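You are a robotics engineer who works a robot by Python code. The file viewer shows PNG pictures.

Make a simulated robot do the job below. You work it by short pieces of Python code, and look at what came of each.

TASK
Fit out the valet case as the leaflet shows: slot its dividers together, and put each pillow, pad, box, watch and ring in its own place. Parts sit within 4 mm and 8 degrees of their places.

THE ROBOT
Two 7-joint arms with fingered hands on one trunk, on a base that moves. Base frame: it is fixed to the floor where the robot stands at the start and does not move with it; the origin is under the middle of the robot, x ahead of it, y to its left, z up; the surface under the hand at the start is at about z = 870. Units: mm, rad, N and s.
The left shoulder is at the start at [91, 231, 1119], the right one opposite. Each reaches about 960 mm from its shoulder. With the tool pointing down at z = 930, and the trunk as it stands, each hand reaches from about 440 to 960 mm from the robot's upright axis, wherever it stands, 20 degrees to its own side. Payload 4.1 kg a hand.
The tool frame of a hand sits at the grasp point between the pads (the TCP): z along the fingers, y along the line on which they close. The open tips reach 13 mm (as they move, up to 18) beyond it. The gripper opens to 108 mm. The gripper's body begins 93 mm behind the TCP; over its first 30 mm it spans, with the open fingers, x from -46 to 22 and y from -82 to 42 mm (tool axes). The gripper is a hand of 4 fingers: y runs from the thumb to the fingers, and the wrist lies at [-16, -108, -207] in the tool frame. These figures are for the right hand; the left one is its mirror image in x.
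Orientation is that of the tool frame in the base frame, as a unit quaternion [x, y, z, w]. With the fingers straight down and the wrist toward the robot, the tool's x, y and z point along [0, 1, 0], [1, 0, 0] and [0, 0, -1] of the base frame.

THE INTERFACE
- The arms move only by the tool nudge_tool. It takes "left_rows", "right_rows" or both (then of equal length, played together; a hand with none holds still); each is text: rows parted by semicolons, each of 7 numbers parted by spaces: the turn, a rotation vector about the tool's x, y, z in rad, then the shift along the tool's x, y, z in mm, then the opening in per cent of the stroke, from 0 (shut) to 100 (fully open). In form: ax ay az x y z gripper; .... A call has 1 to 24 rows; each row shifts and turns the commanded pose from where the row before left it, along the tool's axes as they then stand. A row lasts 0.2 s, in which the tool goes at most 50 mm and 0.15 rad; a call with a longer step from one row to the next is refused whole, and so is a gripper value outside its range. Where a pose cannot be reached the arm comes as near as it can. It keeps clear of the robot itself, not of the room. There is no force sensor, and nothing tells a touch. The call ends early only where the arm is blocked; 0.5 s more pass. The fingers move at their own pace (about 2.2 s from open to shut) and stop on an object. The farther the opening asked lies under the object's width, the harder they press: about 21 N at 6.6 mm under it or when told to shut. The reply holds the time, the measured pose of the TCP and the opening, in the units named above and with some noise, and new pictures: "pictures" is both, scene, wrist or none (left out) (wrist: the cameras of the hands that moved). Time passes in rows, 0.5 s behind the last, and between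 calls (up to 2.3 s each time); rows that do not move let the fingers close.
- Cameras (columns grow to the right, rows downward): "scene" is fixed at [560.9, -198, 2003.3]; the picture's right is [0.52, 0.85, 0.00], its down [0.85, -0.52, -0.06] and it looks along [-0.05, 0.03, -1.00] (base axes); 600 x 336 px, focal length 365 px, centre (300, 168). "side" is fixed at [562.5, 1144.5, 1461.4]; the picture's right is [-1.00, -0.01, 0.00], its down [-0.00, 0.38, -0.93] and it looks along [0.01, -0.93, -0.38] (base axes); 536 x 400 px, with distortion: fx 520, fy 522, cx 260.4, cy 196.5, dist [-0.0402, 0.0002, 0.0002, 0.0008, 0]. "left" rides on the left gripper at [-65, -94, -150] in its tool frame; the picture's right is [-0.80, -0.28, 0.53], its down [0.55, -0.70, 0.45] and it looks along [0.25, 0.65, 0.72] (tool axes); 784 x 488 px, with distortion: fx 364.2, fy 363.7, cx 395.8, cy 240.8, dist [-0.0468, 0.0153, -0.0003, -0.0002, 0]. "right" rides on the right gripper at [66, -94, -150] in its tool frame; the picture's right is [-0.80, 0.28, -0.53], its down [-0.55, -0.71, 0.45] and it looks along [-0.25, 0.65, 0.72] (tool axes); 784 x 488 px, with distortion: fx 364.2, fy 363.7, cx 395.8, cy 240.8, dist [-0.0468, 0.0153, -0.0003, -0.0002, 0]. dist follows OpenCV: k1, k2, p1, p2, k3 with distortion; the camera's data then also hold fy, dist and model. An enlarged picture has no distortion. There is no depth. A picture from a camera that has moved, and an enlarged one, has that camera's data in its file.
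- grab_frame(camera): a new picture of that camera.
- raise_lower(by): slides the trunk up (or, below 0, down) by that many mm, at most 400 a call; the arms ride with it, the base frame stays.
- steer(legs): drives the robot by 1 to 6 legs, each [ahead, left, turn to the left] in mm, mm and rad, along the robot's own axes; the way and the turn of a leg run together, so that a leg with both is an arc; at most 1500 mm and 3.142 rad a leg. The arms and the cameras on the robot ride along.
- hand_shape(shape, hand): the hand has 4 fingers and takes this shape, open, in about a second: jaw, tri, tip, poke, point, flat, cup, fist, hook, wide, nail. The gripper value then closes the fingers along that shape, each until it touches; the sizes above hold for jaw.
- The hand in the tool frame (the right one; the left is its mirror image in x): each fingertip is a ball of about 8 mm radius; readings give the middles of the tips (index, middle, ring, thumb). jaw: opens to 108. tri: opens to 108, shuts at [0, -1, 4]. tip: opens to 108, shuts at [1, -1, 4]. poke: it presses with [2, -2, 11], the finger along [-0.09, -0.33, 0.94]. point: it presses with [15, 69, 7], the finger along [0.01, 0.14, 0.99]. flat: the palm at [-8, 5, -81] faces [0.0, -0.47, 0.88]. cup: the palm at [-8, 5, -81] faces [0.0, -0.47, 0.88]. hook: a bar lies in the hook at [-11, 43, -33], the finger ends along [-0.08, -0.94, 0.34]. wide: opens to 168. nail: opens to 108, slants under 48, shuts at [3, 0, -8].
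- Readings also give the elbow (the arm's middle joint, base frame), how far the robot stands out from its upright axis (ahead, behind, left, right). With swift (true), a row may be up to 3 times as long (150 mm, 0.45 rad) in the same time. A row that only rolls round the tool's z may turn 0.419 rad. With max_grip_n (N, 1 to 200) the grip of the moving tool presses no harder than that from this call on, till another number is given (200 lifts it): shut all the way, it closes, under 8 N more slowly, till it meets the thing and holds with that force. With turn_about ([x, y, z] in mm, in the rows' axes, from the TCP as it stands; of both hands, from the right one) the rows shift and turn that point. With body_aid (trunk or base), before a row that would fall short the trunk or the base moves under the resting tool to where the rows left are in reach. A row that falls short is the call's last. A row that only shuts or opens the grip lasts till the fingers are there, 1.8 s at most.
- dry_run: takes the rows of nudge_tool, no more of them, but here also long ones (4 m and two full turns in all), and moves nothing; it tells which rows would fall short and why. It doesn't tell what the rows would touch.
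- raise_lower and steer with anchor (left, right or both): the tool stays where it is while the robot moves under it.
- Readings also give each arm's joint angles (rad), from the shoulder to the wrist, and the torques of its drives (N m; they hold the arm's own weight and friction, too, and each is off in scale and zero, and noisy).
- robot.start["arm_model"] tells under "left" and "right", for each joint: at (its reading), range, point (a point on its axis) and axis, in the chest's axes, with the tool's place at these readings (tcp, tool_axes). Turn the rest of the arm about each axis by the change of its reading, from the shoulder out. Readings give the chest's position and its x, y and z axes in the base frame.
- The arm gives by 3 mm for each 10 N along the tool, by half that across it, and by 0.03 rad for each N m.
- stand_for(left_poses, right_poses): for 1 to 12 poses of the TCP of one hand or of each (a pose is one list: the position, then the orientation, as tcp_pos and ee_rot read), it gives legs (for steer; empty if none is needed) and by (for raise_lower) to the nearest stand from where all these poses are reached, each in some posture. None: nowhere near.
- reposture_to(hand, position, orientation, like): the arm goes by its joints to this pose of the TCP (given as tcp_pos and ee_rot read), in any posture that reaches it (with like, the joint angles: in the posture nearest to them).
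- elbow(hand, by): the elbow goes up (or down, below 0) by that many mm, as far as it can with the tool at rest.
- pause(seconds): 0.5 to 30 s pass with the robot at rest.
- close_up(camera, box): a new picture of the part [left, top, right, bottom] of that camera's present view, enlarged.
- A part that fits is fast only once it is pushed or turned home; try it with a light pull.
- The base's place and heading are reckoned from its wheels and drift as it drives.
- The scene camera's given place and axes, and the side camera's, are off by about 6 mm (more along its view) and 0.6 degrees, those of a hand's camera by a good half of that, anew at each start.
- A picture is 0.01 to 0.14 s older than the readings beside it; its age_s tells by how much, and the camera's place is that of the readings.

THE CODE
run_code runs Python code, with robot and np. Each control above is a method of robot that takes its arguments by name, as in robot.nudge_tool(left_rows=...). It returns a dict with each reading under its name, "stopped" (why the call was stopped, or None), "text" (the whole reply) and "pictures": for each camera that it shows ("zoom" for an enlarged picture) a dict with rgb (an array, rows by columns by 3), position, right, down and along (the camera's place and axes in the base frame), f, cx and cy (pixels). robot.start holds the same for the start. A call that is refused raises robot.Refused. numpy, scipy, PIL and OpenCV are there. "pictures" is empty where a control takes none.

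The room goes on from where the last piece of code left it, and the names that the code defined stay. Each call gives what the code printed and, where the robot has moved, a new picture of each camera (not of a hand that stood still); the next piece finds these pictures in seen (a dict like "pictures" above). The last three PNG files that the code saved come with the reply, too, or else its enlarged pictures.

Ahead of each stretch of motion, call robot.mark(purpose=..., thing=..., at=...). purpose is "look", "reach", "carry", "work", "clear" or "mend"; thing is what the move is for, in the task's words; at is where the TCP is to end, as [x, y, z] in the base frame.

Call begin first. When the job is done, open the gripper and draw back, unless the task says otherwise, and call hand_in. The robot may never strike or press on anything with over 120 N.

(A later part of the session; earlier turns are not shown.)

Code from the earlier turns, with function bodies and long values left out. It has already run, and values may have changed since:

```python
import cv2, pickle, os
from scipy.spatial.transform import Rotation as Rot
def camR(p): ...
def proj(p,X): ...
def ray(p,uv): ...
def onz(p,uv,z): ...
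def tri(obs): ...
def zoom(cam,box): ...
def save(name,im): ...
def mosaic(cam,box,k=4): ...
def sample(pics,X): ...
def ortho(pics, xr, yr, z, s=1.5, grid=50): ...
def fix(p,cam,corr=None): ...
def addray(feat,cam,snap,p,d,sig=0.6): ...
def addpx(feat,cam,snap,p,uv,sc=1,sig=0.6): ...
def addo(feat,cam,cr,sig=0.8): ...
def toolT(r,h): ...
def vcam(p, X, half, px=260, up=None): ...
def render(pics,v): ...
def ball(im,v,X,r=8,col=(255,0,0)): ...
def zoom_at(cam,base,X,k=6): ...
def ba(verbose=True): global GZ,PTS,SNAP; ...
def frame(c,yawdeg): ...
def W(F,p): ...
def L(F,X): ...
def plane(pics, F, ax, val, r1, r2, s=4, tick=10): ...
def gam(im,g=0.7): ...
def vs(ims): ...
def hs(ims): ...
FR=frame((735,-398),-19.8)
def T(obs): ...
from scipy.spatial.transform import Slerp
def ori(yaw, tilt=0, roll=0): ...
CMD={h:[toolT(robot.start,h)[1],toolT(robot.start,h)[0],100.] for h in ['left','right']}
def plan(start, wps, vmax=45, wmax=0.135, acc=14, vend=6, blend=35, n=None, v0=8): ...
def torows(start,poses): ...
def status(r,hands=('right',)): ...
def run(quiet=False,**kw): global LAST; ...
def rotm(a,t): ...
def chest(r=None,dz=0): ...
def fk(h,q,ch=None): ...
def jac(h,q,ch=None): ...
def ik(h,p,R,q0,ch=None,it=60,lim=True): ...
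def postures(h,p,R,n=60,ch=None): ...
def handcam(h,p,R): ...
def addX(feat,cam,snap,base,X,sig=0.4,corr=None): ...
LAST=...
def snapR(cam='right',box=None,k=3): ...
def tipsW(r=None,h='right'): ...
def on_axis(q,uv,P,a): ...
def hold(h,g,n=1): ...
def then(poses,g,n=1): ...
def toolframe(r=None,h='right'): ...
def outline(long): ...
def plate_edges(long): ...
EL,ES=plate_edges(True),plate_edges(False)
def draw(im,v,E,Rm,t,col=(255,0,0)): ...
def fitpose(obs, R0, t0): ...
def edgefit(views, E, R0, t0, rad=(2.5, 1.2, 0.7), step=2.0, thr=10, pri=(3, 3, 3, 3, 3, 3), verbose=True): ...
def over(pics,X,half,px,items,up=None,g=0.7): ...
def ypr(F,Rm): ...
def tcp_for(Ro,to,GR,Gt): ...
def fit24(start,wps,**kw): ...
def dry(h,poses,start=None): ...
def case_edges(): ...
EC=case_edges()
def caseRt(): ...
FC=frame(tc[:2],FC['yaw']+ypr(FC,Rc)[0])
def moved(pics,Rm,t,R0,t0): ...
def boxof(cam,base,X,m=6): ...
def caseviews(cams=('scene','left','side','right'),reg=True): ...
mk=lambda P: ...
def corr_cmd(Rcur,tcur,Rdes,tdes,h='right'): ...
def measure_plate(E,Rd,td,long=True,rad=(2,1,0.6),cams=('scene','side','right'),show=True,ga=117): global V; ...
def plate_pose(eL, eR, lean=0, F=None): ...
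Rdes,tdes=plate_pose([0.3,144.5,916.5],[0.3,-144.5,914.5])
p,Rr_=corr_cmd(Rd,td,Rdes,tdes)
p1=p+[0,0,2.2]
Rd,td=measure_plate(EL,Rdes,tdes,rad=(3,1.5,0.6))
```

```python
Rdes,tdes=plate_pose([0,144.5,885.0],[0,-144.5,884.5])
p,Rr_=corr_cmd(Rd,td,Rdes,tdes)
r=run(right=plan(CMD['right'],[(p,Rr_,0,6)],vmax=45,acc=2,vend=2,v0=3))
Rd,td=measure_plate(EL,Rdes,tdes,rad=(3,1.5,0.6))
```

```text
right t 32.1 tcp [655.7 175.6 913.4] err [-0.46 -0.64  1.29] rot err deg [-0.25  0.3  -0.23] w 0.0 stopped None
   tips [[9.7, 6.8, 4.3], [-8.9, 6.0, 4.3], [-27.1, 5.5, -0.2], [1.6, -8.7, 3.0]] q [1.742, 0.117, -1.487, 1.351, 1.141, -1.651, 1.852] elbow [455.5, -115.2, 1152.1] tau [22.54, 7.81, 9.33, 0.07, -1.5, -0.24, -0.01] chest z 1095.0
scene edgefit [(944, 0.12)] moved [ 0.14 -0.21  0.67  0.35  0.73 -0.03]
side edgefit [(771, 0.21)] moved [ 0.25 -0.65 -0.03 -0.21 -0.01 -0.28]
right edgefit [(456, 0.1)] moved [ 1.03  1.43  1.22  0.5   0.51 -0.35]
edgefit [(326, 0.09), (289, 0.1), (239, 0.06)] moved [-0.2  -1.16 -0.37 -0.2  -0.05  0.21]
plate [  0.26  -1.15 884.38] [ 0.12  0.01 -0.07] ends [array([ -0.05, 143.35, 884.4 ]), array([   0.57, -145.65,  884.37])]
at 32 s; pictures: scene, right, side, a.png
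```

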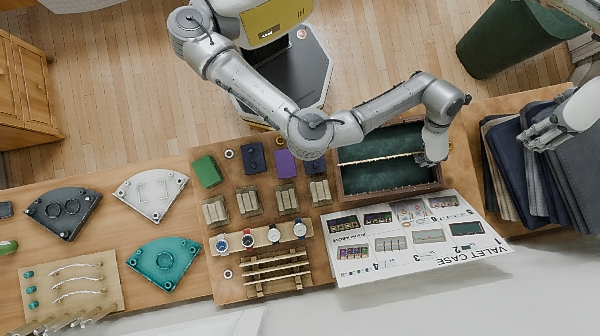

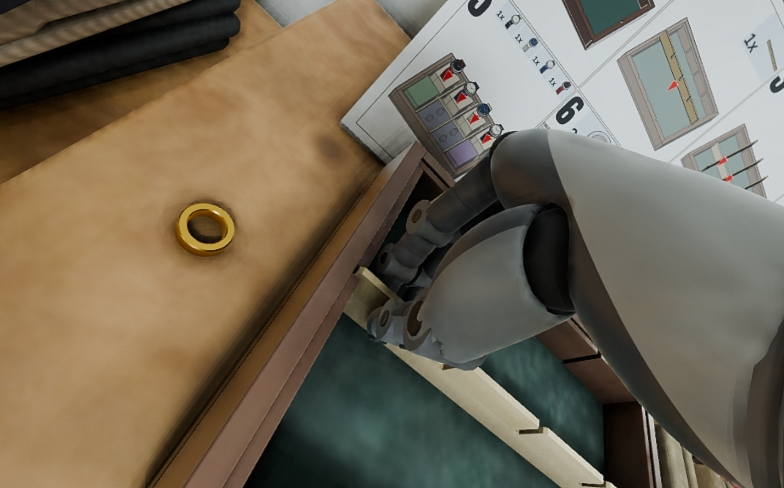

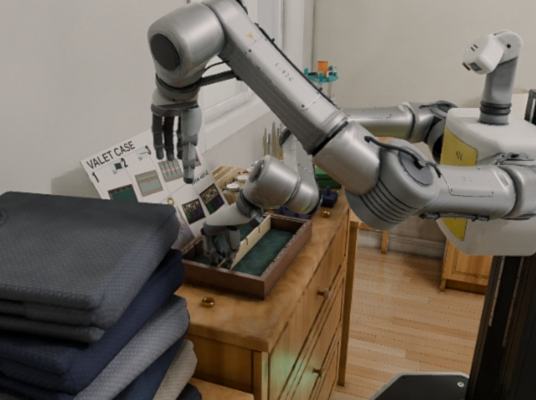

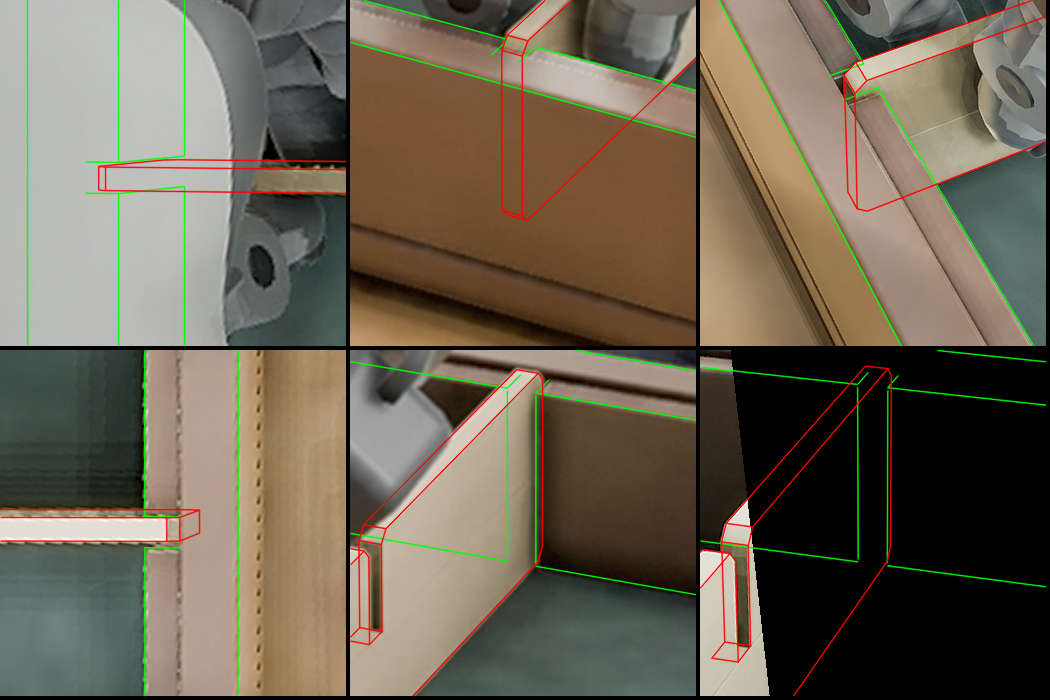

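```python
def views_at(X,cams,half=110,k=None):
    out={}; B=np.array([np.asarray(X)+[a,b,c] for a in(-half,half) for b in(-half,half) for c in(-20,30)])
    for c in cams:
        b=robot.grab_frame(camera=c)['pictures'][c]
        if c in('left','right'):
            Bf=B[(B-b['position'])@b['along']>40]; bx=boxof(c,b,Bf)
        else: bx=boxof(c,b,B)
        out[c]=fix(mosaic(c,bx,{'scene':6,'left':6,'side':6,'right':k or 3}[c]),c)
    return out
V=views_at(W(FR,[-10,10,890]),['scene'])
save('a.png',gam(plane(V['scene'],FR,'z',912.4,(-75,60),(-150,130),5)))
```

```text
at 32 s; pictures: a.png
```

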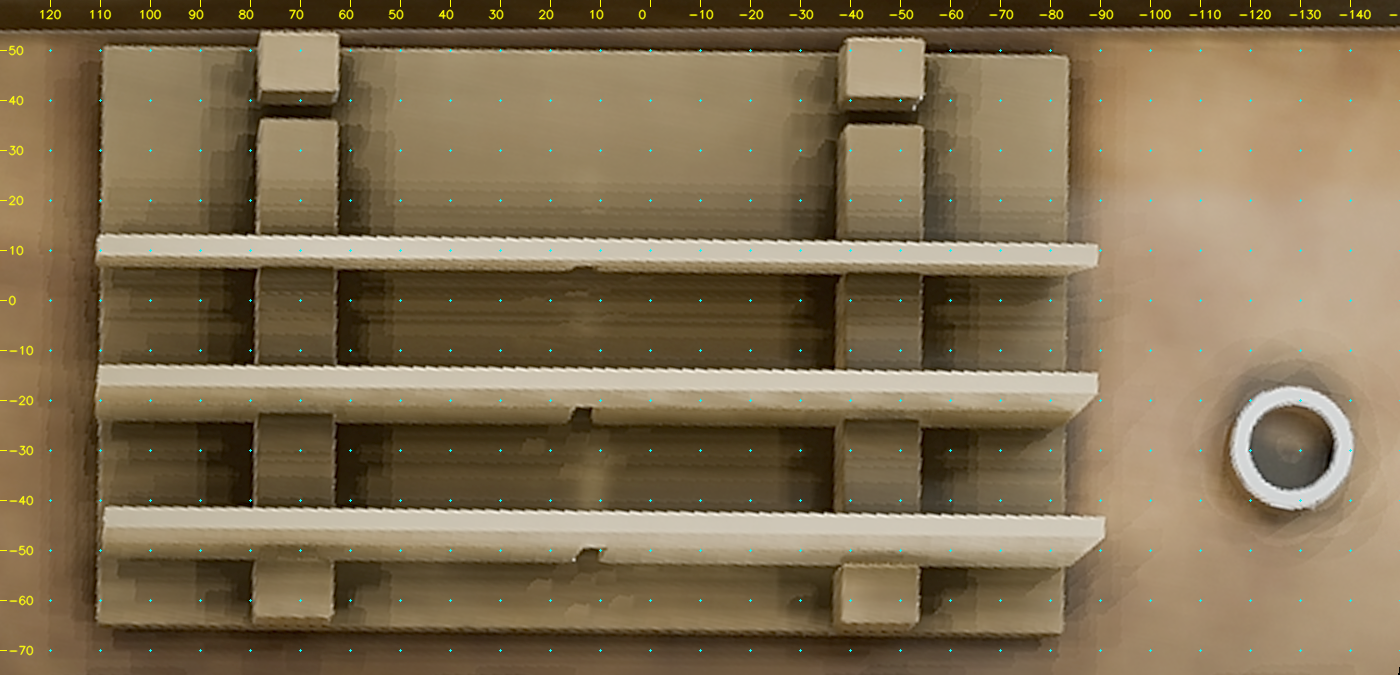

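```python
SH={1:(-44.3,9.2,-0.6),2:(-15.9,10.5,-0.5),3:(10.2,10.5,-0.55)}
def short_grasp(i,off=-2.2,th=7,z=905.3):
    u,v,y=SH[i]; F=frame(W(FR,[u,v,0])[:2],FR['yaw']+y); return F,W(F,[off,-26,z]),ori(F['yaw']+3,th)
Fs,pg,Rg=short_grasp(1)
p0,R0,_=CMD['right']
robot.mark(purpose='clear',thing='long divider',at=(p0+[0,0,60]).tolist())
p1=p0+FC['R']@[0,0.8,0.6]
r=run(right=[[p1,R0,0],[p1,R0,9]],quiet=True)
robot.mark(purpose='reach',thing='short divider',at=pg.tolist())
pr=fit24(CMD['right'],[(p1+[0,0,65],R0,9,22),(W(FR,[-185,95,990]),ori(-18,4),9,44),(pg+[0,0,55],Rg,9,36),(pg+[0,0,24],Rg,9,12)],acc=9,vend=3,v0=6,blend=[30,70,22])
d=dry('right',pr); print(len(pr),d); assert 'every row' in d
r=run(right=pr)
print(L(Fs,tipsW()))
S8,M8=snapR('right',[150,180,650,488],3)
save('a.png',gam(plane(fix(M8,'right'),Fs,'z',912.4,(-25,70),(-110,110),6)))
```

```text
23 every row is in reach
right t 38.8 tcp [ 684.4 -399.1  929.2] err [-0.91 -1.16 -0.1 ] rot err deg [-0.12  0.21 -0.13] w 9.7 stopped None
   tips [[8.9, 11.4, 4.0], [-8.7, 12.3, 3.4], [-26.6, 13.5, 0.9], [0.6, -13.3, 2.1]] q [1.292, 1.449, -1.412, 2.026, 0.827, -1.091, 1.452] elbow [269.9, -569.3, 1165.8] tau [16.78, 6.68, 10.19, -0.77, -1.26, 0.33, -0.07] chest z 1094.1
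[[  8.69 -17.93 926.56]
 [ 10.39 -35.47 927.32]
 [ 12.18 -53.29 930.  ]
 [-15.62 -27.46 925.53]]
at 39 s; pictures: scene, right, side, a.png
```

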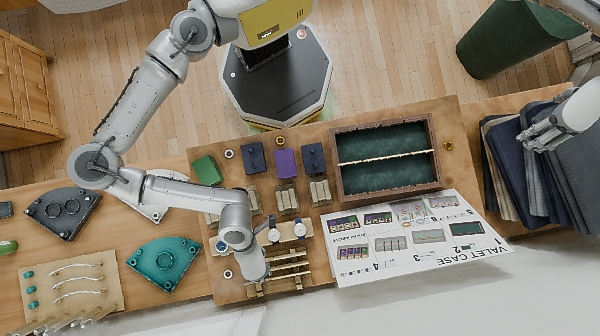

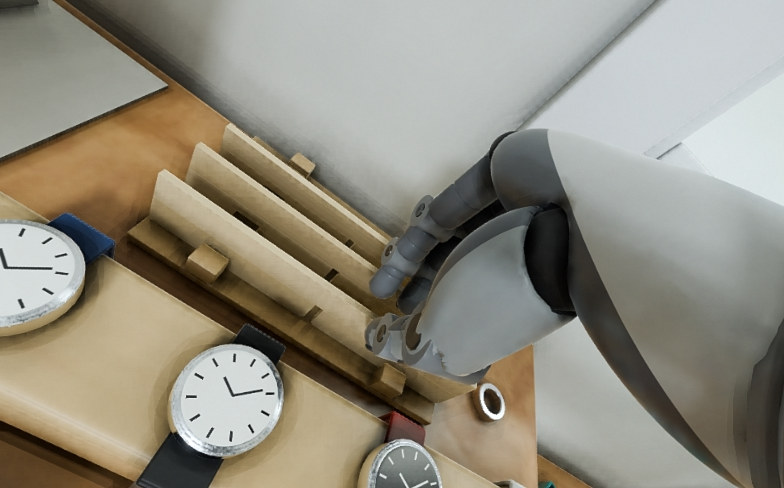

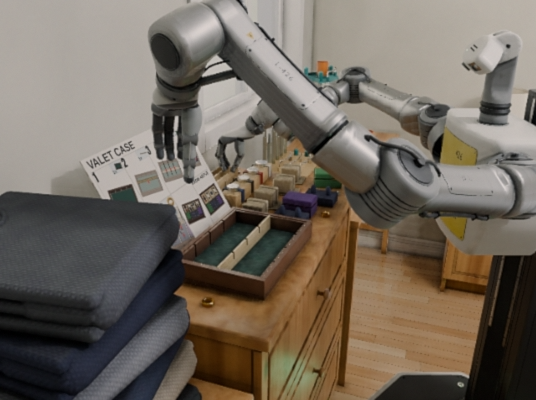

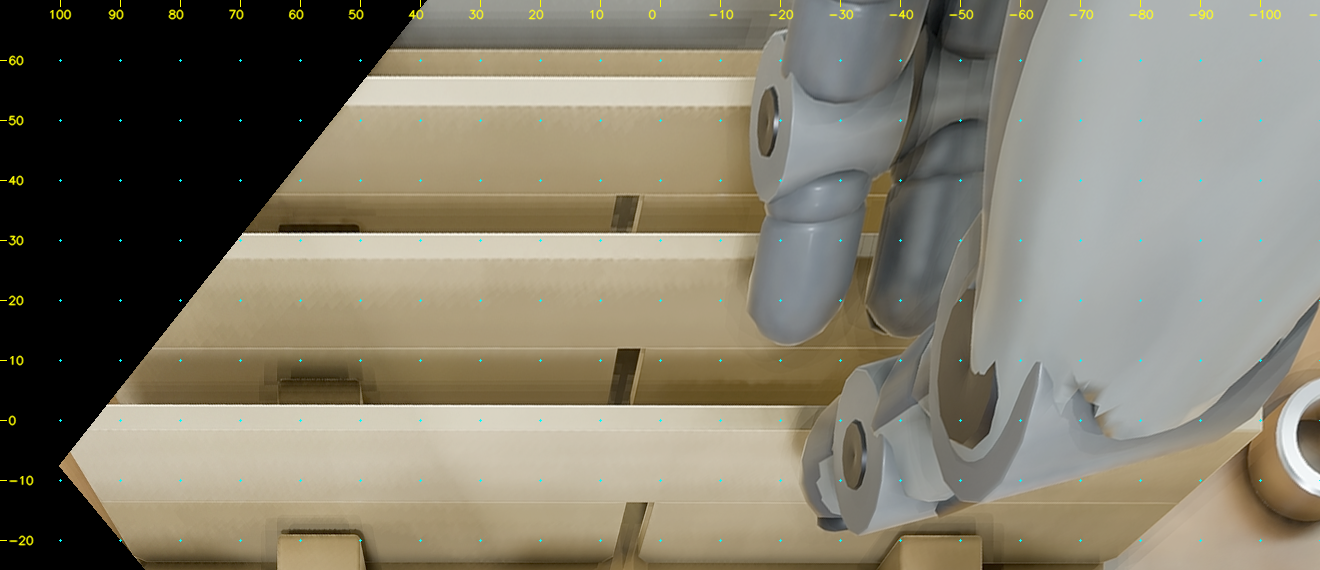

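```python
def pick_short(Fs,pg,Rg,du=0.8):
    pg=pg+Fs['R']@[du,0,0]
    pr=plan(CMD['right'],[(pg,Rg,9,9)],acc=4,vend=2,v0=4)
    r=run(right=then(pr,0),max_grip_n=200)
    R,t=toolT(r,'right')
    robot.mark(purpose='carry',thing='short divider',at=W(FC,[26,GV,912]).tolist())
    r=run(right=plan(CMD['right'],[(pg+Fs['R']@[-3,0,42],Rg,0,10)],acc=3,vend=4,v0=3))
    return t
GV=70.85
t_=pick_short(Fs,pg,Rg)
V=views_at(W(Fs,[0,0,925]),['scene','side','right'])
R,t=toolT(LAST,'right'); Rd=R@np.array([[0,1,0],[1,0,0],[0,0,-1.]])@Rot.from_euler('z',-3,degrees=True).as_matrix(); td=t+Rd@[0,26,-28.5]
mk=lambda P:(P[:,1]>0)|(P[:,1]<-85)
Rd,td=edgefit([(V['scene'],lambda P:P[:,1]>15),(V['right'],mk)],ES,Rd,td,rad=(4,2,1,0.6))
print(L(Fs,td),ypr(Fs,Rd),'tips',(tipsW()-td)@Rd)
it=[(ES,Rd,td,(255,0,0))]
save('a.png',vs([over(V['scene'],td,(125,60),1200,it,up=FR['R'][:,0]),hs([over(V['side'],td,(70,55),596,it),over(V['right'],td,(120,90),596,it)])]))
```

```text
right t 41.7 tcp [ 686.6 -398.1  907.2] err [0.54 0.12 1.9 ] rot err deg [-0.12  0.21 -0.13] w 0.3 stopped None
   tips [[13.7, 4.2, 4.7], [-9.1, 4.7, 3.9], [-28.1, 5.4, 1.5], [1.2, -9.5, 3.7]] q [1.278, 1.428, -1.45, 2.014, 0.778, -1.065, 1.492] elbow [274.5, -567.0, 1154.2] tau [17.8, 7.62, 10.73, 0.7, -1.32, 0.26, 0.08] chest z 1092.3
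right t 43.4 tcp [ 684.9 -396.9  948.3] err [1.65 0.27 1.  ] rot err deg [-0.1   0.37 -0.04] w 0.3 stopped None
   tips [[7.5, 7.1, 4.8], [-9.9, 5.3, 4.2], [-28.3, 2.6, 0.5], [0.8, -8.3, 3.4]] q [1.339, 1.459, -1.412, 2.033, 0.874, -1.112, 1.429] elbow [267.0, -569.4, 1175.6] tau [17.23, 6.74, 10.51, -0.19, -1.39, 0.31, -0.04] chest z 1092.3
edgefit [(59, 0.24), (88, 0.21)] moved [-4.89  2.1   4.78  2.32 14.33 -1.97]
[ -4.94   1.17 924.84] [-1.05 -1.55  1.47] tips [[  9.05 -18.82  19.23]
 [  8.42 -36.31  19.19]
 [  6.52 -54.95  22.07]
 [ -5.88 -26.57  18.26]]
at 43 s; pictures: scene, right, side, a.png
```

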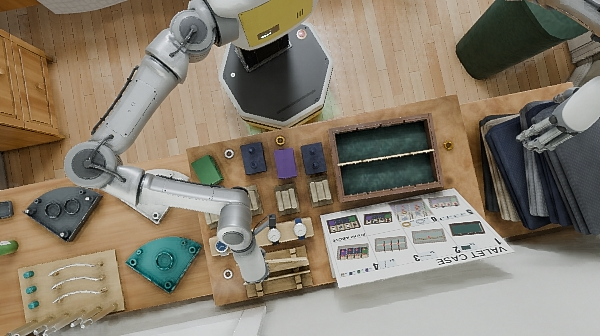

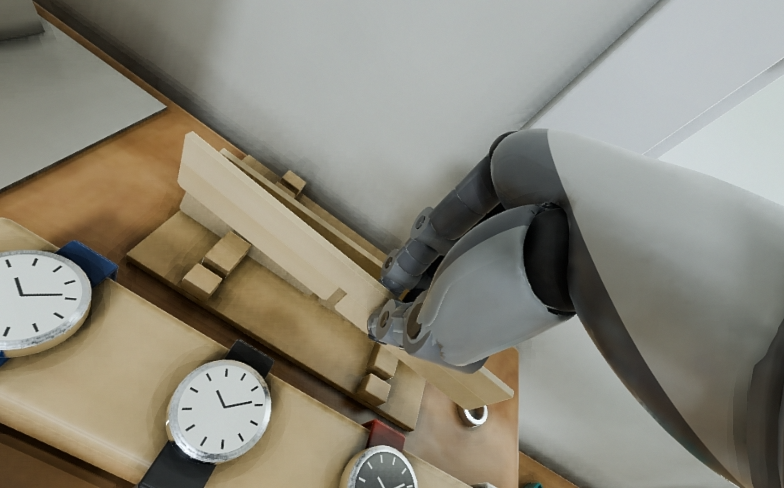

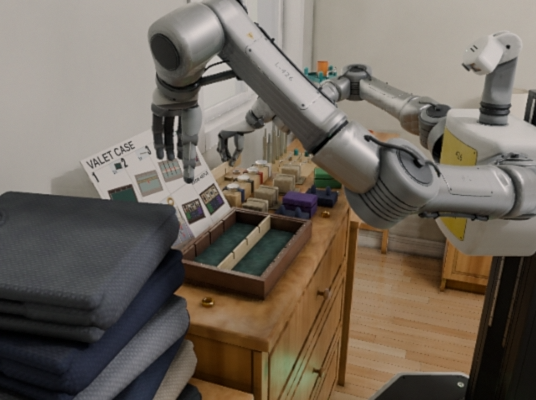

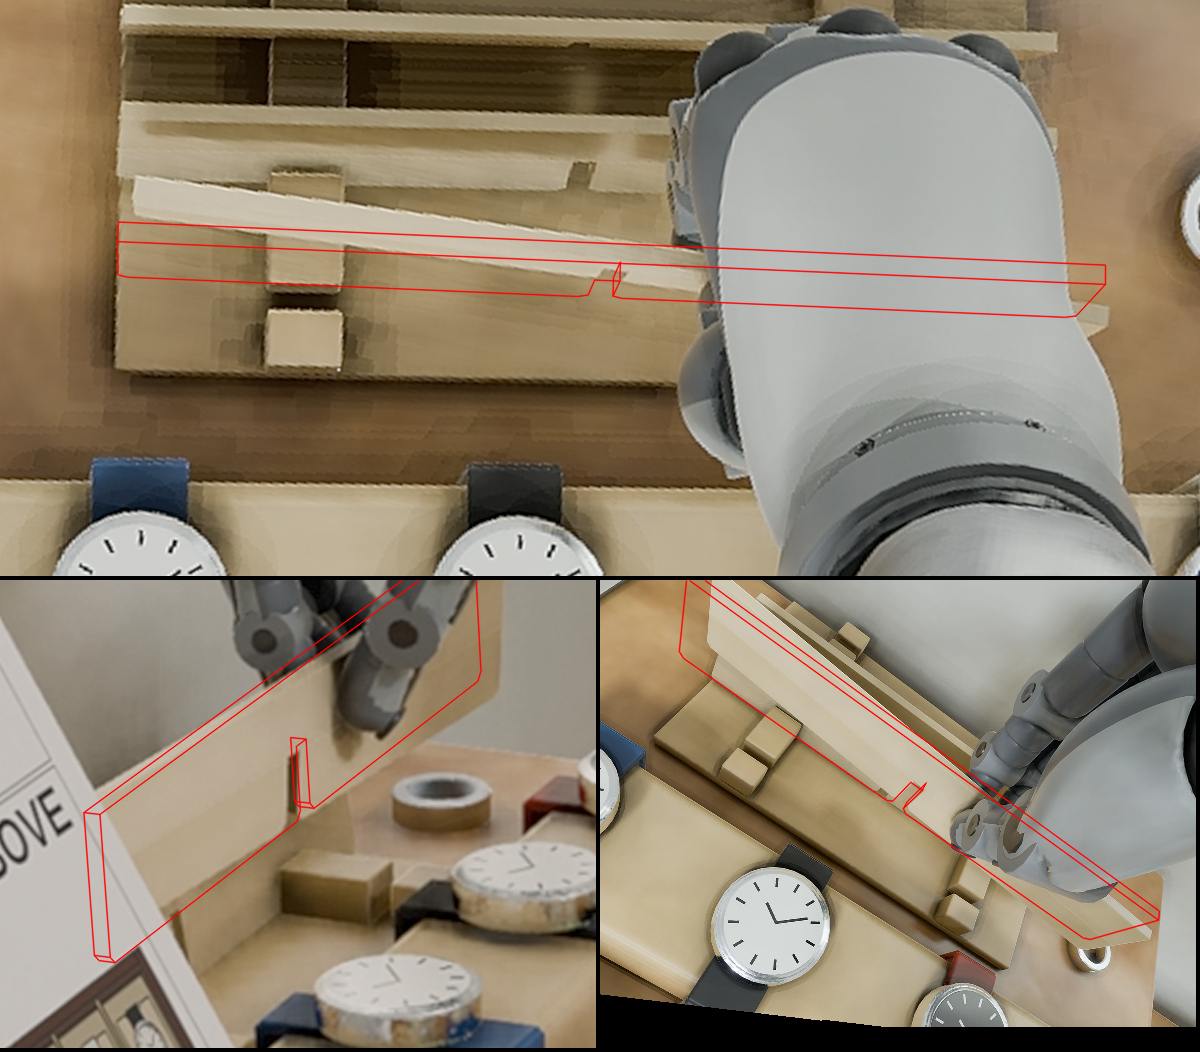

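```python
qr=fix(seen['right'],'right'); vsn=vcam(V['scene'][0],td,(125,60),1200,FR['R'][:,0]); vsd=vcam(V['side'][0],td,(70,55),596)
obs=[((-2,100,36),qr,(186,134.5)),((-2,100,2),qr,(178,183)),((-2,2.6,18),qr,(340,289)),((-2,-2.6,18),qr,(346.5,293.5)),((0,-100,36),qr,(512,392)),
((0,100,36),vsn,(136,186)),((0,-100,36),vsn,(1108,316)),((-2,0,18),vsd,(293,756-580))]
Rd,td=fitpose(obs,Rd,td)
Rd,td=edgefit([(V['scene'],lambda P:P[:,1]>0),(V['side'],lambda P:(P[:,1]<60)&((P[:,1]>0)|(P[:,2]<5))),(V['right'],mk)],ES,Rd,td,rad=(1.5,1,0.6))
print(L(Fs,td),ypr(Fs,Rd),'tips',(tipsW()-td)@Rd)
R,t=toolT(LAST,'right'); GR,Gt=R.T@Rd,R.T@(td-t); print('in tool',ypr(toolframe(),Rd),Gt)
it=[(ES,Rd,td,(255,0,0))]
save('a.png',vs([over(V['scene'],td,(125,60),1200,it,up=FR['R'][:,0]),hs([over(V['side'],td,(70,55),596,it),over(V['right'],td,(120,90),596,it)])]))
```

```text
rms 0.7998839730916887
edgefit [(128, 0.2), (122, 0.15), (186, 0.24)] moved [-0.52 -0.18  0.07  0.62  1.23  0.35]
[ -0.13  -1.44 920.99] [-5.75 -1.2  -3.16] tips [[  7.22 -15.83  22.65]
 [  8.02 -33.31  22.69]
 [  7.9  -52.02  25.73]
 [ -7.05 -24.78  22.87]]
in tool [-8.53 -2.    3.47] [23.65  0.85 27.51]
at 43 s; pictures: a.png
```

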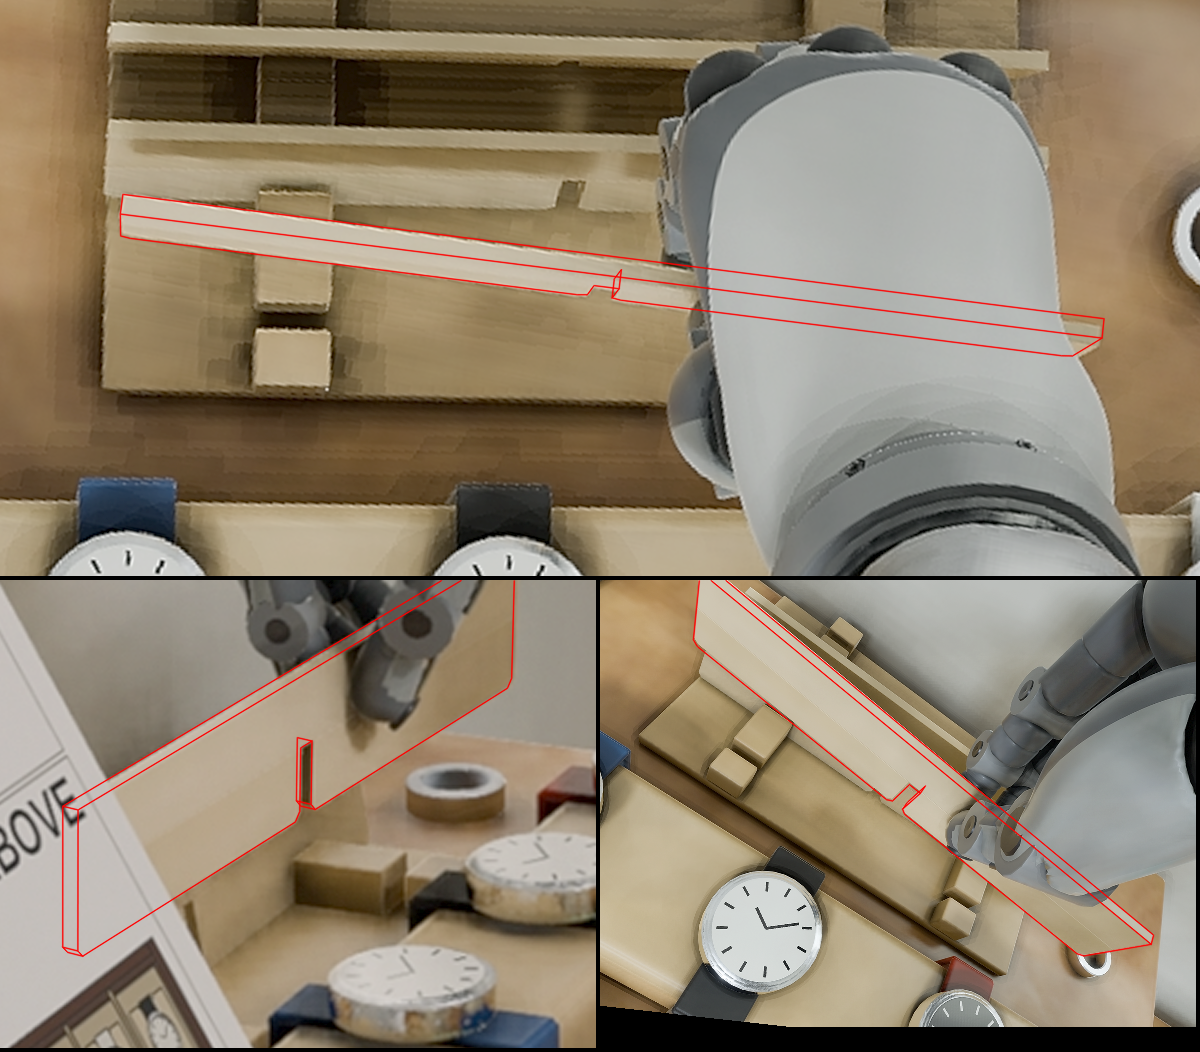

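```python
RS=FC['R']@Rot.from_euler('z',90,degrees=True).as_matrix()
def carry_short(GV):
    pH,RH=tcp_for(RS,W(FC,[0,GV,927]),GR,Gt)
    sl=Slerp([0,1],Rot.from_matrix([CMD['right'][1],RH]))
    pr=fit24(CMD['right'],[(CMD['right'][0]+FR['R']@[-25,0,40],sl(0.03).as_matrix(),0,22),(W(FR,[-215,110,1000]),sl(0.5).as_matrix(),0,42),(pH+[0,0,36],RH,0,42),(pH,RH,0,13)],acc=9,vend=2.5,v0=6,blend=[25,70,26])
    d=dry('right',pr); print(len(pr),d); assert 'every row' in d
    run(right=pr)
def measure_short(rad=(3,1.5,0.6),cams=('scene','left','side','right'),init=None):
    global V,GR,Gt
    V=caseviews(cams); R,t=toolT(LAST,'right'); Rd,td=init or (R@GR,t+R@Gt)
    mk=lambda P:(P[:,1]>-3)|(P[:,1]<-80)|(P[:,2]<5)
    Rd,td=edgefit([(V[c],(lambda P:(P[:,1]>-3)|(P[:,1]<-85)) if c in('scene','right') else mk) for c in cams],ES,Rd,td,rad=rad)
    print('short',L(FC,td),'ypr',Rot.from_matrix(RS.T@Rd).as_euler('ZXY',degrees=True),'front,back',[L(FC,td+Rd@[0,a,0]) for a in(100,-100)])
    it=[(EC,*caseRt(),(0,255,0)),(ES,Rd,td,(255,0,0))]
    save('a.png',vs([hs([over(V[c],td+Rd@[0,a,8],(30,26),346,it,up=[0,0,1] if c!='scene' else FC['R'][:,0]) for c in cams]) for a in(-96,0,96)]))
    return Rd,td
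carry_short(GV)
Rd,td=measure_short()
```

```text
23 every row is in reach
right t 49.3 tcp [659.7 125.5 954.9] err [-1.45 -0.75  1.12] rot err deg [-0.23 -0.18  0.18] w 0.3 stopped None
   tips [[11.5, 4.0, 3.8], [-9.6, 5.0, 5.5], [-27.3, 5.0, 1.4], [0.6, -8.8, 2.2]] q [1.611, 0.564, -1.292, 1.557, 1.719, -0.86, -0.024] elbow [467.2, -292.8, 1159.4] tau [23.84, 6.55, 11.01, 0.18, -0.74, 1.15, -0.05] chest z 1089.7
scene edgefit [(985, 0.11)] moved [ 0.08 -0.18  0.45  0.29  0.43 -0.  ]
left edgefit [(873, 0.12)] moved [ 0.62 -0.17  1.27 -0.02 -0.35  0.04]
side edgefit [(764, 0.17)] moved [-0.2   1.78  1.29 -0.11 -0.36  0.04]
right edgefit [(438, 0.09)] moved [-0.61  0.62  1.04  0.   -0.09  0.03]
edgefit [(57, 0.47), (67, 0.38), (42, 0.34), (71, 0.12)] moved [-0.85 -0.33  1.53 -0.81  2.08  1.39]
short [ -1.6   68.84 929.54] ypr [0.97 0.68 1.02] front,back [array([-101.58,   67.14,  930.72]), array([ 98.38,  70.53, 928.36])]
at 49 s; pictures: scene, right, side, a.png
```

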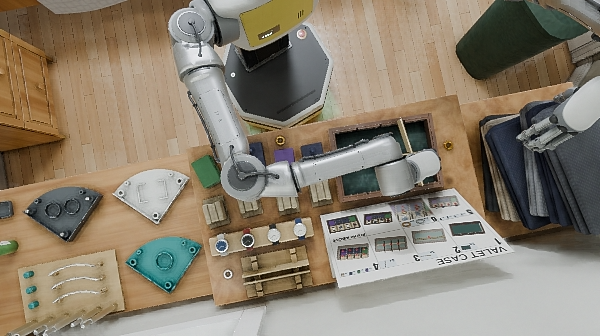

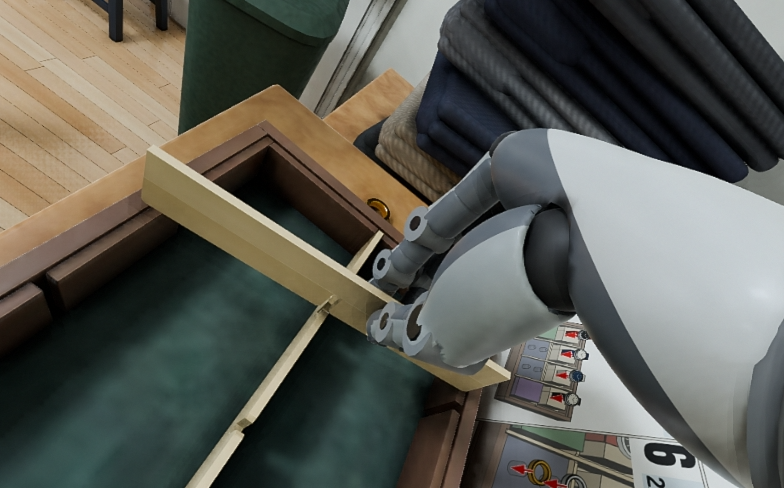

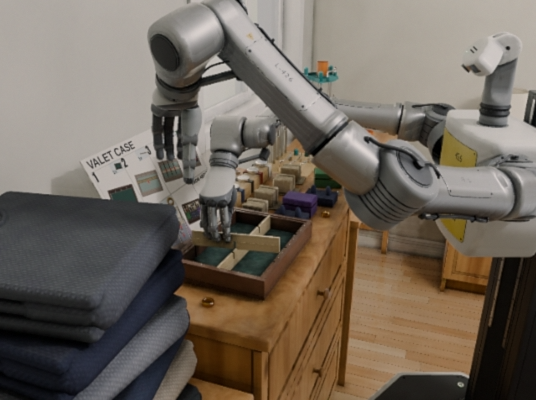

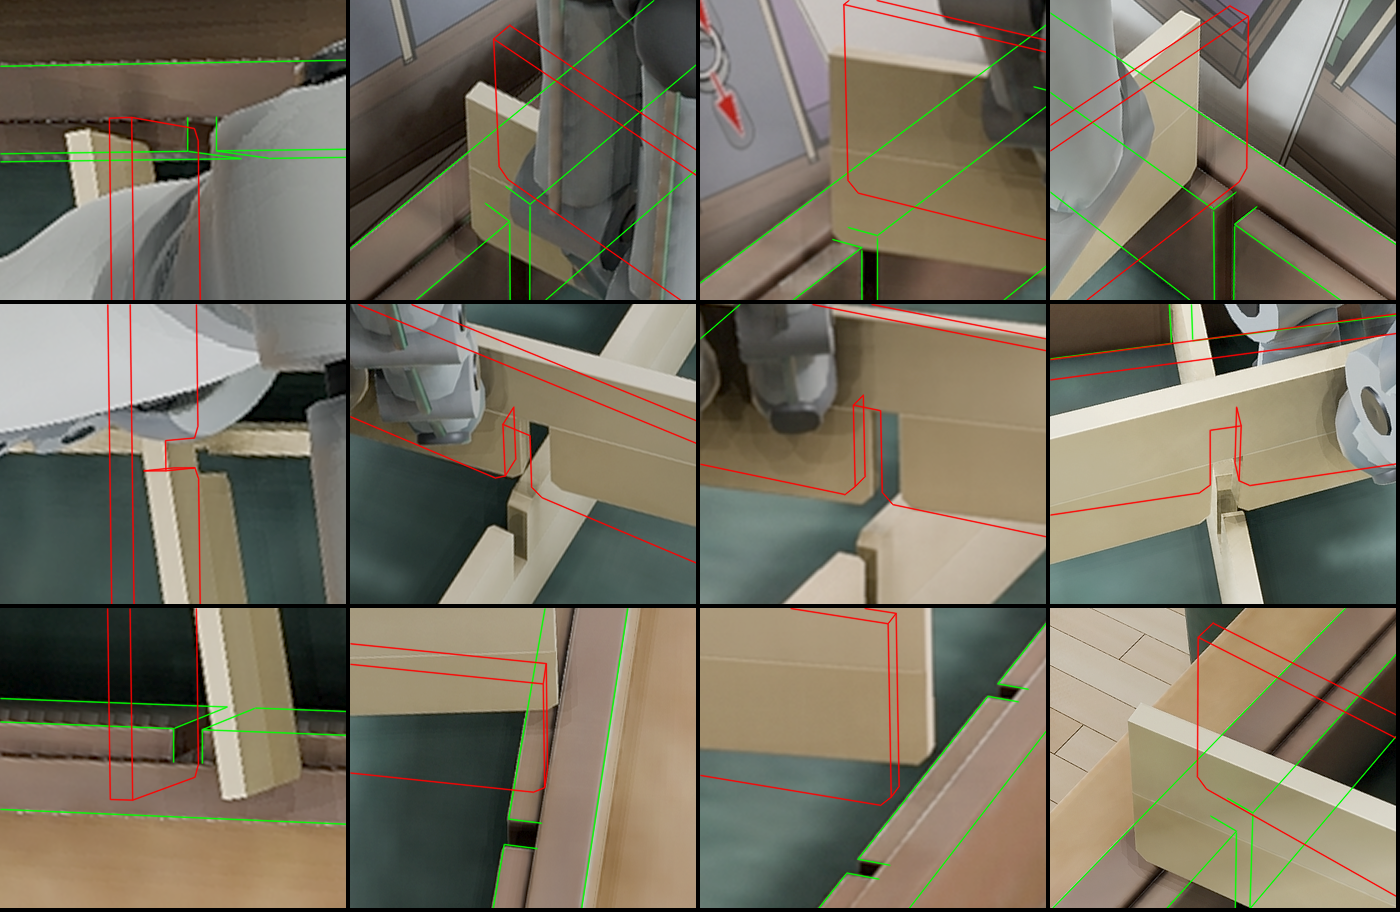

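```python
from scipy.ndimage import map_coordinates
def coarse(views,E,R0,t0,pivot,sig=(1.5,1.5,2,2.5,3,5),iters=14,N=500,half=150,seed=0):
    # cross-entropy search; x = shift (object axes) and turn (deg, object axes) about pivot
    rg=np.random.default_rng(seed); D=[]
    for pics,mask in views:
        v=vcam(pics[0],t0,half*(1.5 if np.linalg.norm(pics[0]['position']-t0)<300 else 1),700); im=render(pics,v).astype(np.float32); valid=cv2.erode((im.sum(2)>0).astype(np.uint8),np.ones((9,9)))
        im=np.sqrt(im/255); Gs=[]
        for sg in(2.2,1.0):
            b=cv2.GaussianBlur(im,(0,0),0.8); gx=cv2.Sobel(b,cv2.CV_32F,1,0); gy=cv2.Sobel(b,cv2.CV_32F,0,1)
            J=np.stack([(gx*gx).sum(2),(gx*gy).sum(2),(gy*gy).sum(2)],-1); m=np.sqrt(J[...,0]+J[...,2])+1e-6
            J=J/(m**2)[...,None]*np.minimum(m,0.25)[...,None]*valid[...,None]
            Gs.append(cv2.GaussianBlur(J,(0,0),sg))
        P=[];T_=[]
        for a,b,ns in E:
            l=np.linalg.norm(b-a)
            if l<5 or (ns and not any((R0@n)@(v['position']-(R0@a+t0))>0 for n in ns)): continue
            for s in np.arange(1.5,l-1,3): P.append(a+(b-a)*s/l); T_.append((b-a)/l)
        P=np.array(P);T_=np.array(T_)
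        if mask is not None: k=mask(P); P,T_=P[k],T_[k]
        D.append((v,Gs,P,T_))
    pv=np.array(pivot,float); mu=np.zeros(6); C=np.diag(np.array(sig,float)**2)
    def pose(x):
        Rm=R0@Rot.from_rotvec(np.radians(x[...,3:])).as_matrix(); return Rm,R0@pv+t0+x[...,:3]@R0.T-Rm@pv
    for it in range(iters):
        x=rg.multivariate_normal(mu,C,N*(6 if it==0 else 1)); Rm,t=pose(x); sc=-0.05*((x/np.array(sig))**2).sum(1)
        for v,Gs,P,T_ in D:
            X=np.einsum('nij,pj->npi',Rm,P)+t[:,None]; uv=proj(v,X); d=proj(v,X+np.einsum('nij,pj->npi',Rm,T_))-uv; d/=np.linalg.norm(d,axis=2,keepdims=True)+1e-9
            G=Gs[0 if it<iters*0.6 else 1]; ij=np.clip(uv.astype(int),0,[v['W']-1,v['H']-1]); g=G[ij[...,1],ij[...,0]]
            nn=g[...,0]*d[...,1]**2-2*g[...,1]*d[...,0]*d[...,1]+g[...,2]*d[...,0]**2
            sc+=(2*nn-g[...,0]-g[...,2]).sum(1)
        el=x[np.argsort(-sc)[:N//12]]; mu=el.mean(0); C=np.cov(el.T)*1.3+np.eye(6)*0.003
    print('coarse',mu,round(sc.max(),1)); return pose(mu)
def short_views(cams): return [(V[c],(lambda P:(P[:,1]>-3)|(P[:,1]<-85)) if c in('scene','right') else (lambda P:(P[:,1]>-3)|(P[:,1]<-80)|(P[:,2]<5))) for c in cams]
def measure_short(cams=('scene','left','side','right'),init=None,new=True,sig=(1.5,1.5,2,2.5,3,5)):
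    global V,GR,Gt
    if new: V=caseviews(cams)
    R,t=toolT(LAST,'right'); Rd,td=init or (R@GR,t+R@Gt)
    Rd,td=coarse(short_views(cams),ES,Rd,td,(0,-25,23),sig)
    Rd,td=edgefit(short_views(cams),ES,Rd,td,rad=(1.5,1,0.6))
    print('short',L(FC,td),'ypr',Rot.from_matrix(RS.T@Rd).as_euler('ZXY',degrees=True),'front,back',[L(FC,td+Rd@[0,a,0]) for a in(100,-100)])
    GR,Gt=R.T@Rd,R.T@(td-t); print('in tool',ypr(toolframe(),Rd),Gt)
    it=[(EC,*caseRt(),(0,255,0)),(ES,Rd,td,(255,0,0))]
    save('a.png',vs([hs([over(V[c],td+Rd@[0,a,8],(30,26),346,it,up=[0,0,1] if c!='scene' else FC['R'][:,0]) for c in cams]) for a in(-96,0,96)]))
    return Rd,td
Rd,td=measure_short(new=False)
print((tipsW()-td)@Rd)
```

```text
coarse [-0.98  1.39 -2.4   2.09 -1.12  9.07] 135.5
edgefit [(214, 0.12), (247, 0.06), (264, 0.12), (221, 0.1)] moved [-0.05 -0.11 -0.06 -0.42  0.18  0.01]
short [ -2.85  64.79 926.45] ypr [ 9.25  1.81 -0.84] front,back [array([-101.5 ,   48.72,  929.61]), array([ 95.8 ,  80.87, 923.29])]
in tool [0.41 0.61 2.72] [26.23 -3.57 28.86]
[[  6.26 -14.51  25.54]
 [  7.18 -35.64  24.1 ]
 [  6.85 -53.29  28.38]
 [ -6.69 -25.3   26.64]]
at 49 s; pictures: a.png
```

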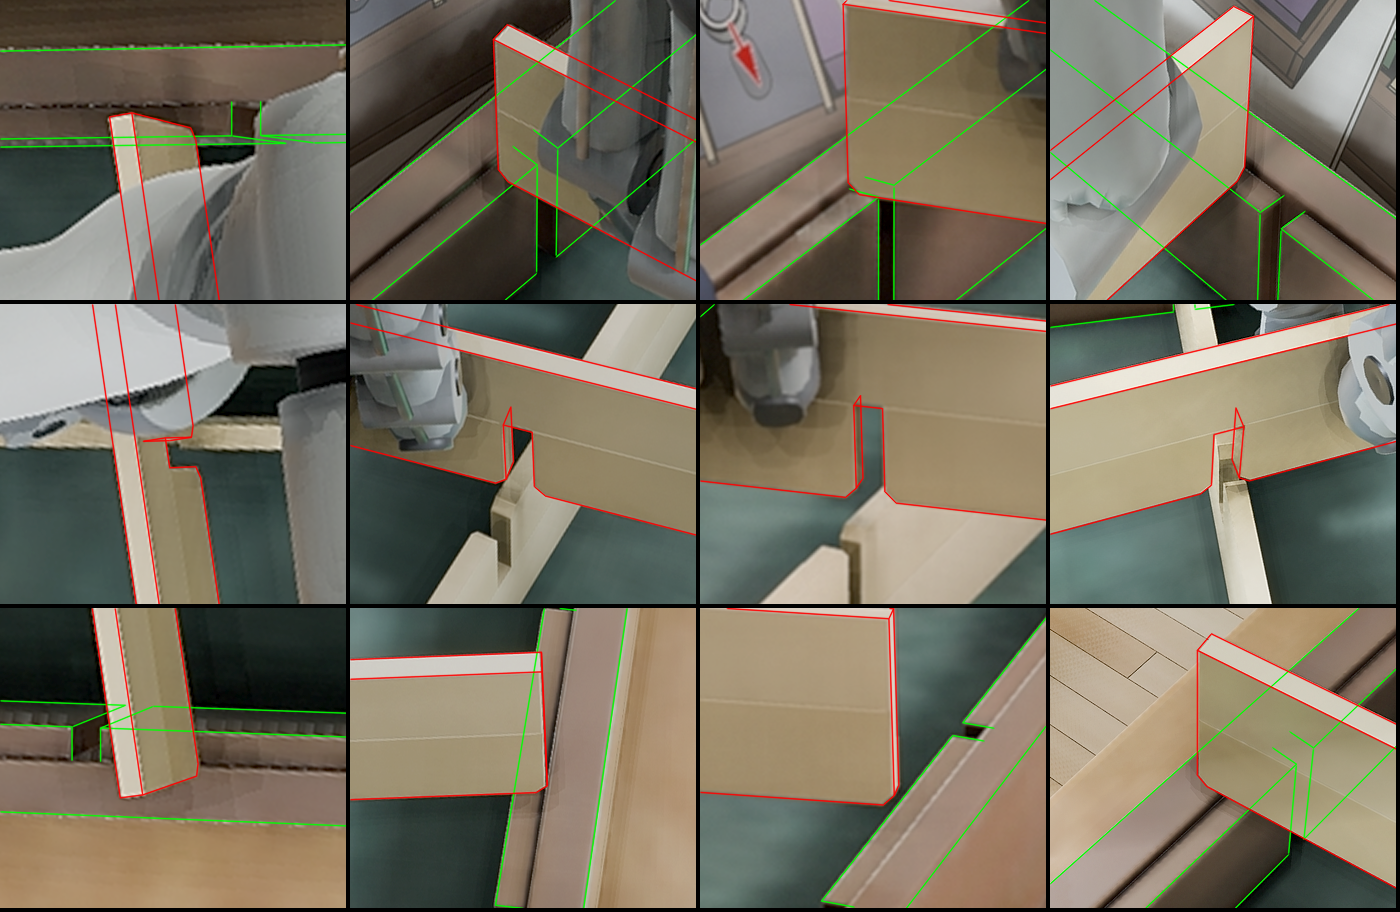

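```python
p,Rr_=corr_cmd(Rd,td,RS,W(FC,[0,GV,925]))
r=run(right=plan(CMD['right'],[(p,Rr_,0,20)],acc=5,vend=2,v0=4))
Rd,td=measure_short()
```

```text
right t 51.0 tcp [663.9 126.1 954.5] err [-0.56 -0.93  1.33] rot err deg [-0.1   0.27 -0.02] w 0.3 stopped None
   tips [[7.8, 5.1, 5.0], [-9.6, 5.4, 3.9], [-26.8, 3.8, 0.1], [0.6, -8.8, 2.2]] q [1.651, 0.579, -1.388, 1.627, 1.538, -0.798, 0.274] elbow [467.3, -292.7, 1172.8] tau [23.23, 6.32, 11.14, -0.5, -1.02, 1.22, -0.01] chest z 1093.7
scene edgefit [(1128, 0.12)] moved [ 0.09 -0.2   0.56  0.3   0.6   0.01]
left edgefit [(886, 0.12)] moved [ 0.64 -0.16  1.25 -0.02 -0.34  0.03]
side edgefit [(817, 0.18)] moved [-0.23  2.24  1.55 -0.05 -0.26  0.01]
right edgefit [(445, 0.07)] moved [ 0.01  0.76  1.58  0.   -0.14 -0.12]
coarse [ 0.8  -1.32  0.16 -1.97 -0.52 -3.2 ] 129.5
edgefit [(199, 0.14), (247, 0.07), (282, 0.08), (217, 0.09)] moved [-0.1  -0.   -0.06 -0.19  0.28 -0.07]
short [  2.96  73.24 924.68] ypr [-3.44 -1.43 -0.38] front,back [array([-96.83,  79.24, 922.19]), array([102.75,  67.24, 927.17])]
in tool [-2.74 -1.41  2.35] [24.17 -1.25 29.73]
at 51 s; pictures: scene, right, side, a.png
```

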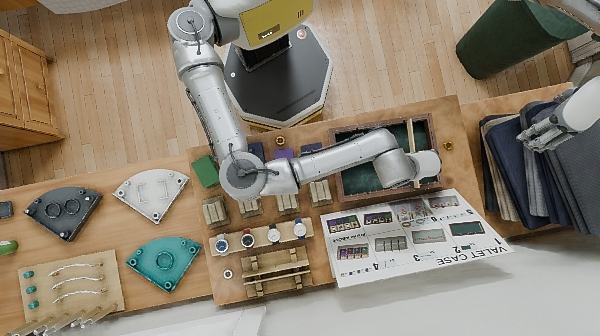

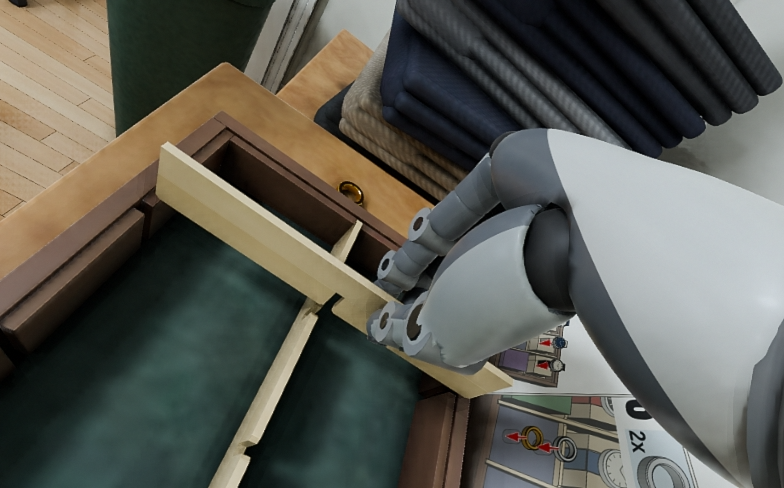

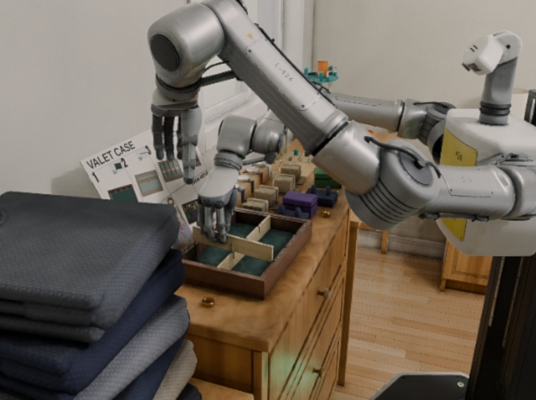

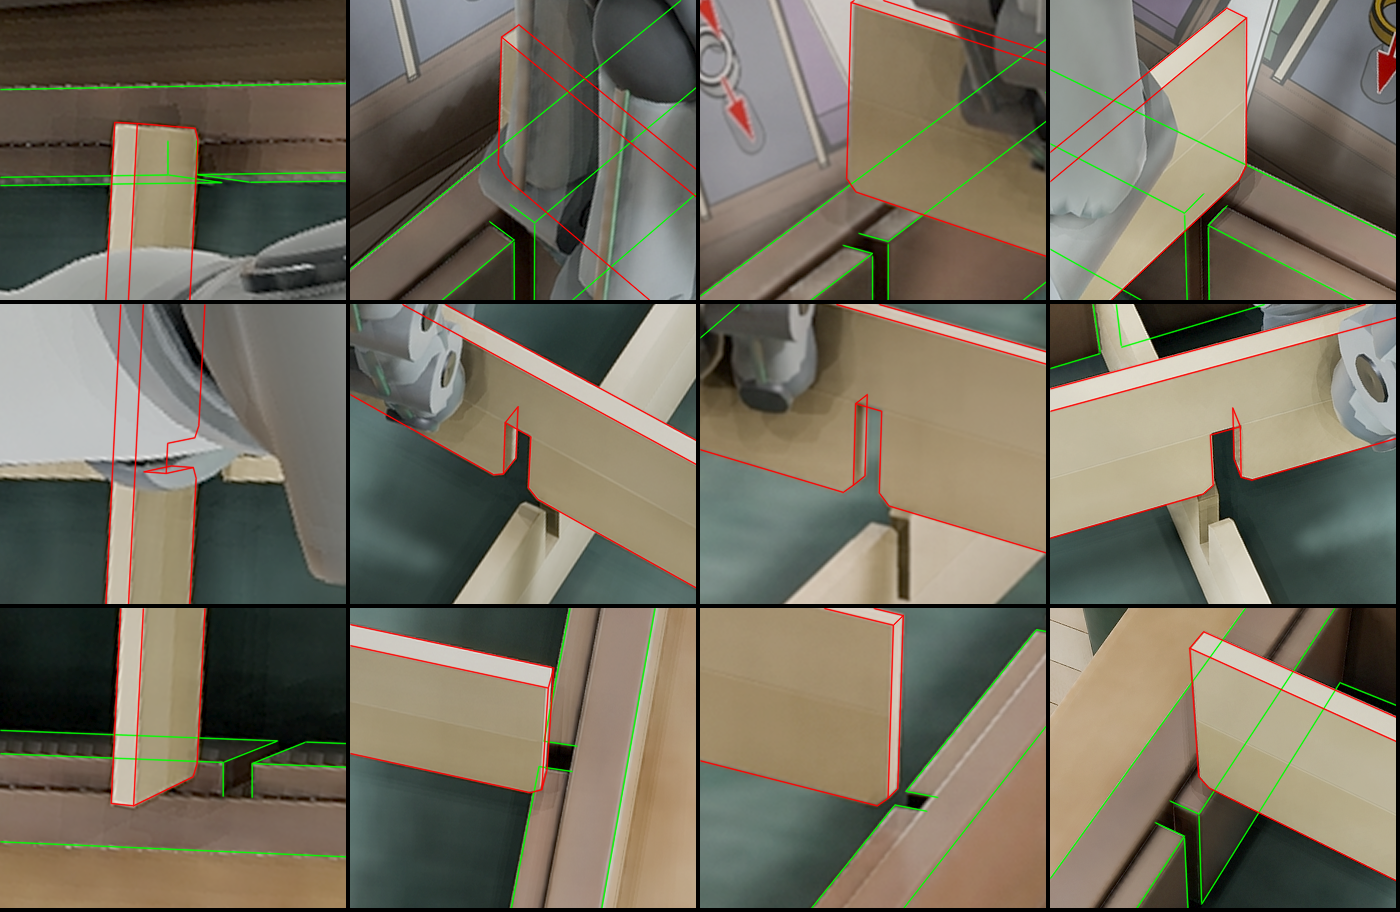

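```python
r=run(right=[[CMD['right'][0]+FC['R']@[-1,-0.5,0.3],CMD['right'][1],0]]*2,max_grip_n=8)
Rd,td=measure_short()
```

```text
right t 51.9 tcp [662.9 126.8 952.5] err [-0.45 -0.15 -0.97] rot err deg [-0.1   0.27 -0.02] w 0.3 stopped None
   tips [[9.6, 4.4, 3.6], [-9.5, 5.3, 2.1], [-26.8, 3.8, 0.1], [1.3, -11.6, 4.4]] q [1.651, 0.581, -1.389, 1.634, 1.534, -0.796, 0.281] elbow [466.8, -292.8, 1174.8] tau [23.59, 6.25, 10.83, -0.64, -0.9, 1.1, -0.04] chest z 1093.7
scene edgefit [(1109, 0.11)] moved [ 0.09 -0.21  0.61  0.3   0.61  0.01]
left edgefit [(876, 0.12)] moved [ 0.64 -0.1   1.39  0.02 -0.31  0.03]
side edgefit [(813, 0.19)] moved [-0.2   2.1   1.47 -0.06 -0.28  0.03]
right edgefit [(489, 0.09)] moved [-0.81  1.28  1.98  0.06 -0.02 -0.1 ]
coarse [-1.58 -0.01  1.7  -1.27 -5.07  1.38] 130.1
edgefit [(204, 0.13), (246, 0.06), (279, 0.09), (220, 0.09)] moved [-0.06 -0.12  0.01 -0.36  0.19 -0.03]
short [  2.23  73.22 923.92] ypr [-2.13 -2.75 -5.16] front,back [array([-97.59,  76.94, 919.12]), array([102.05,  69.51, 928.71])]
in tool [-1.37 -2.67 -2.43] [23.71 -1.47 28.48]
at 52 s; pictures: scene, side, a.png
```

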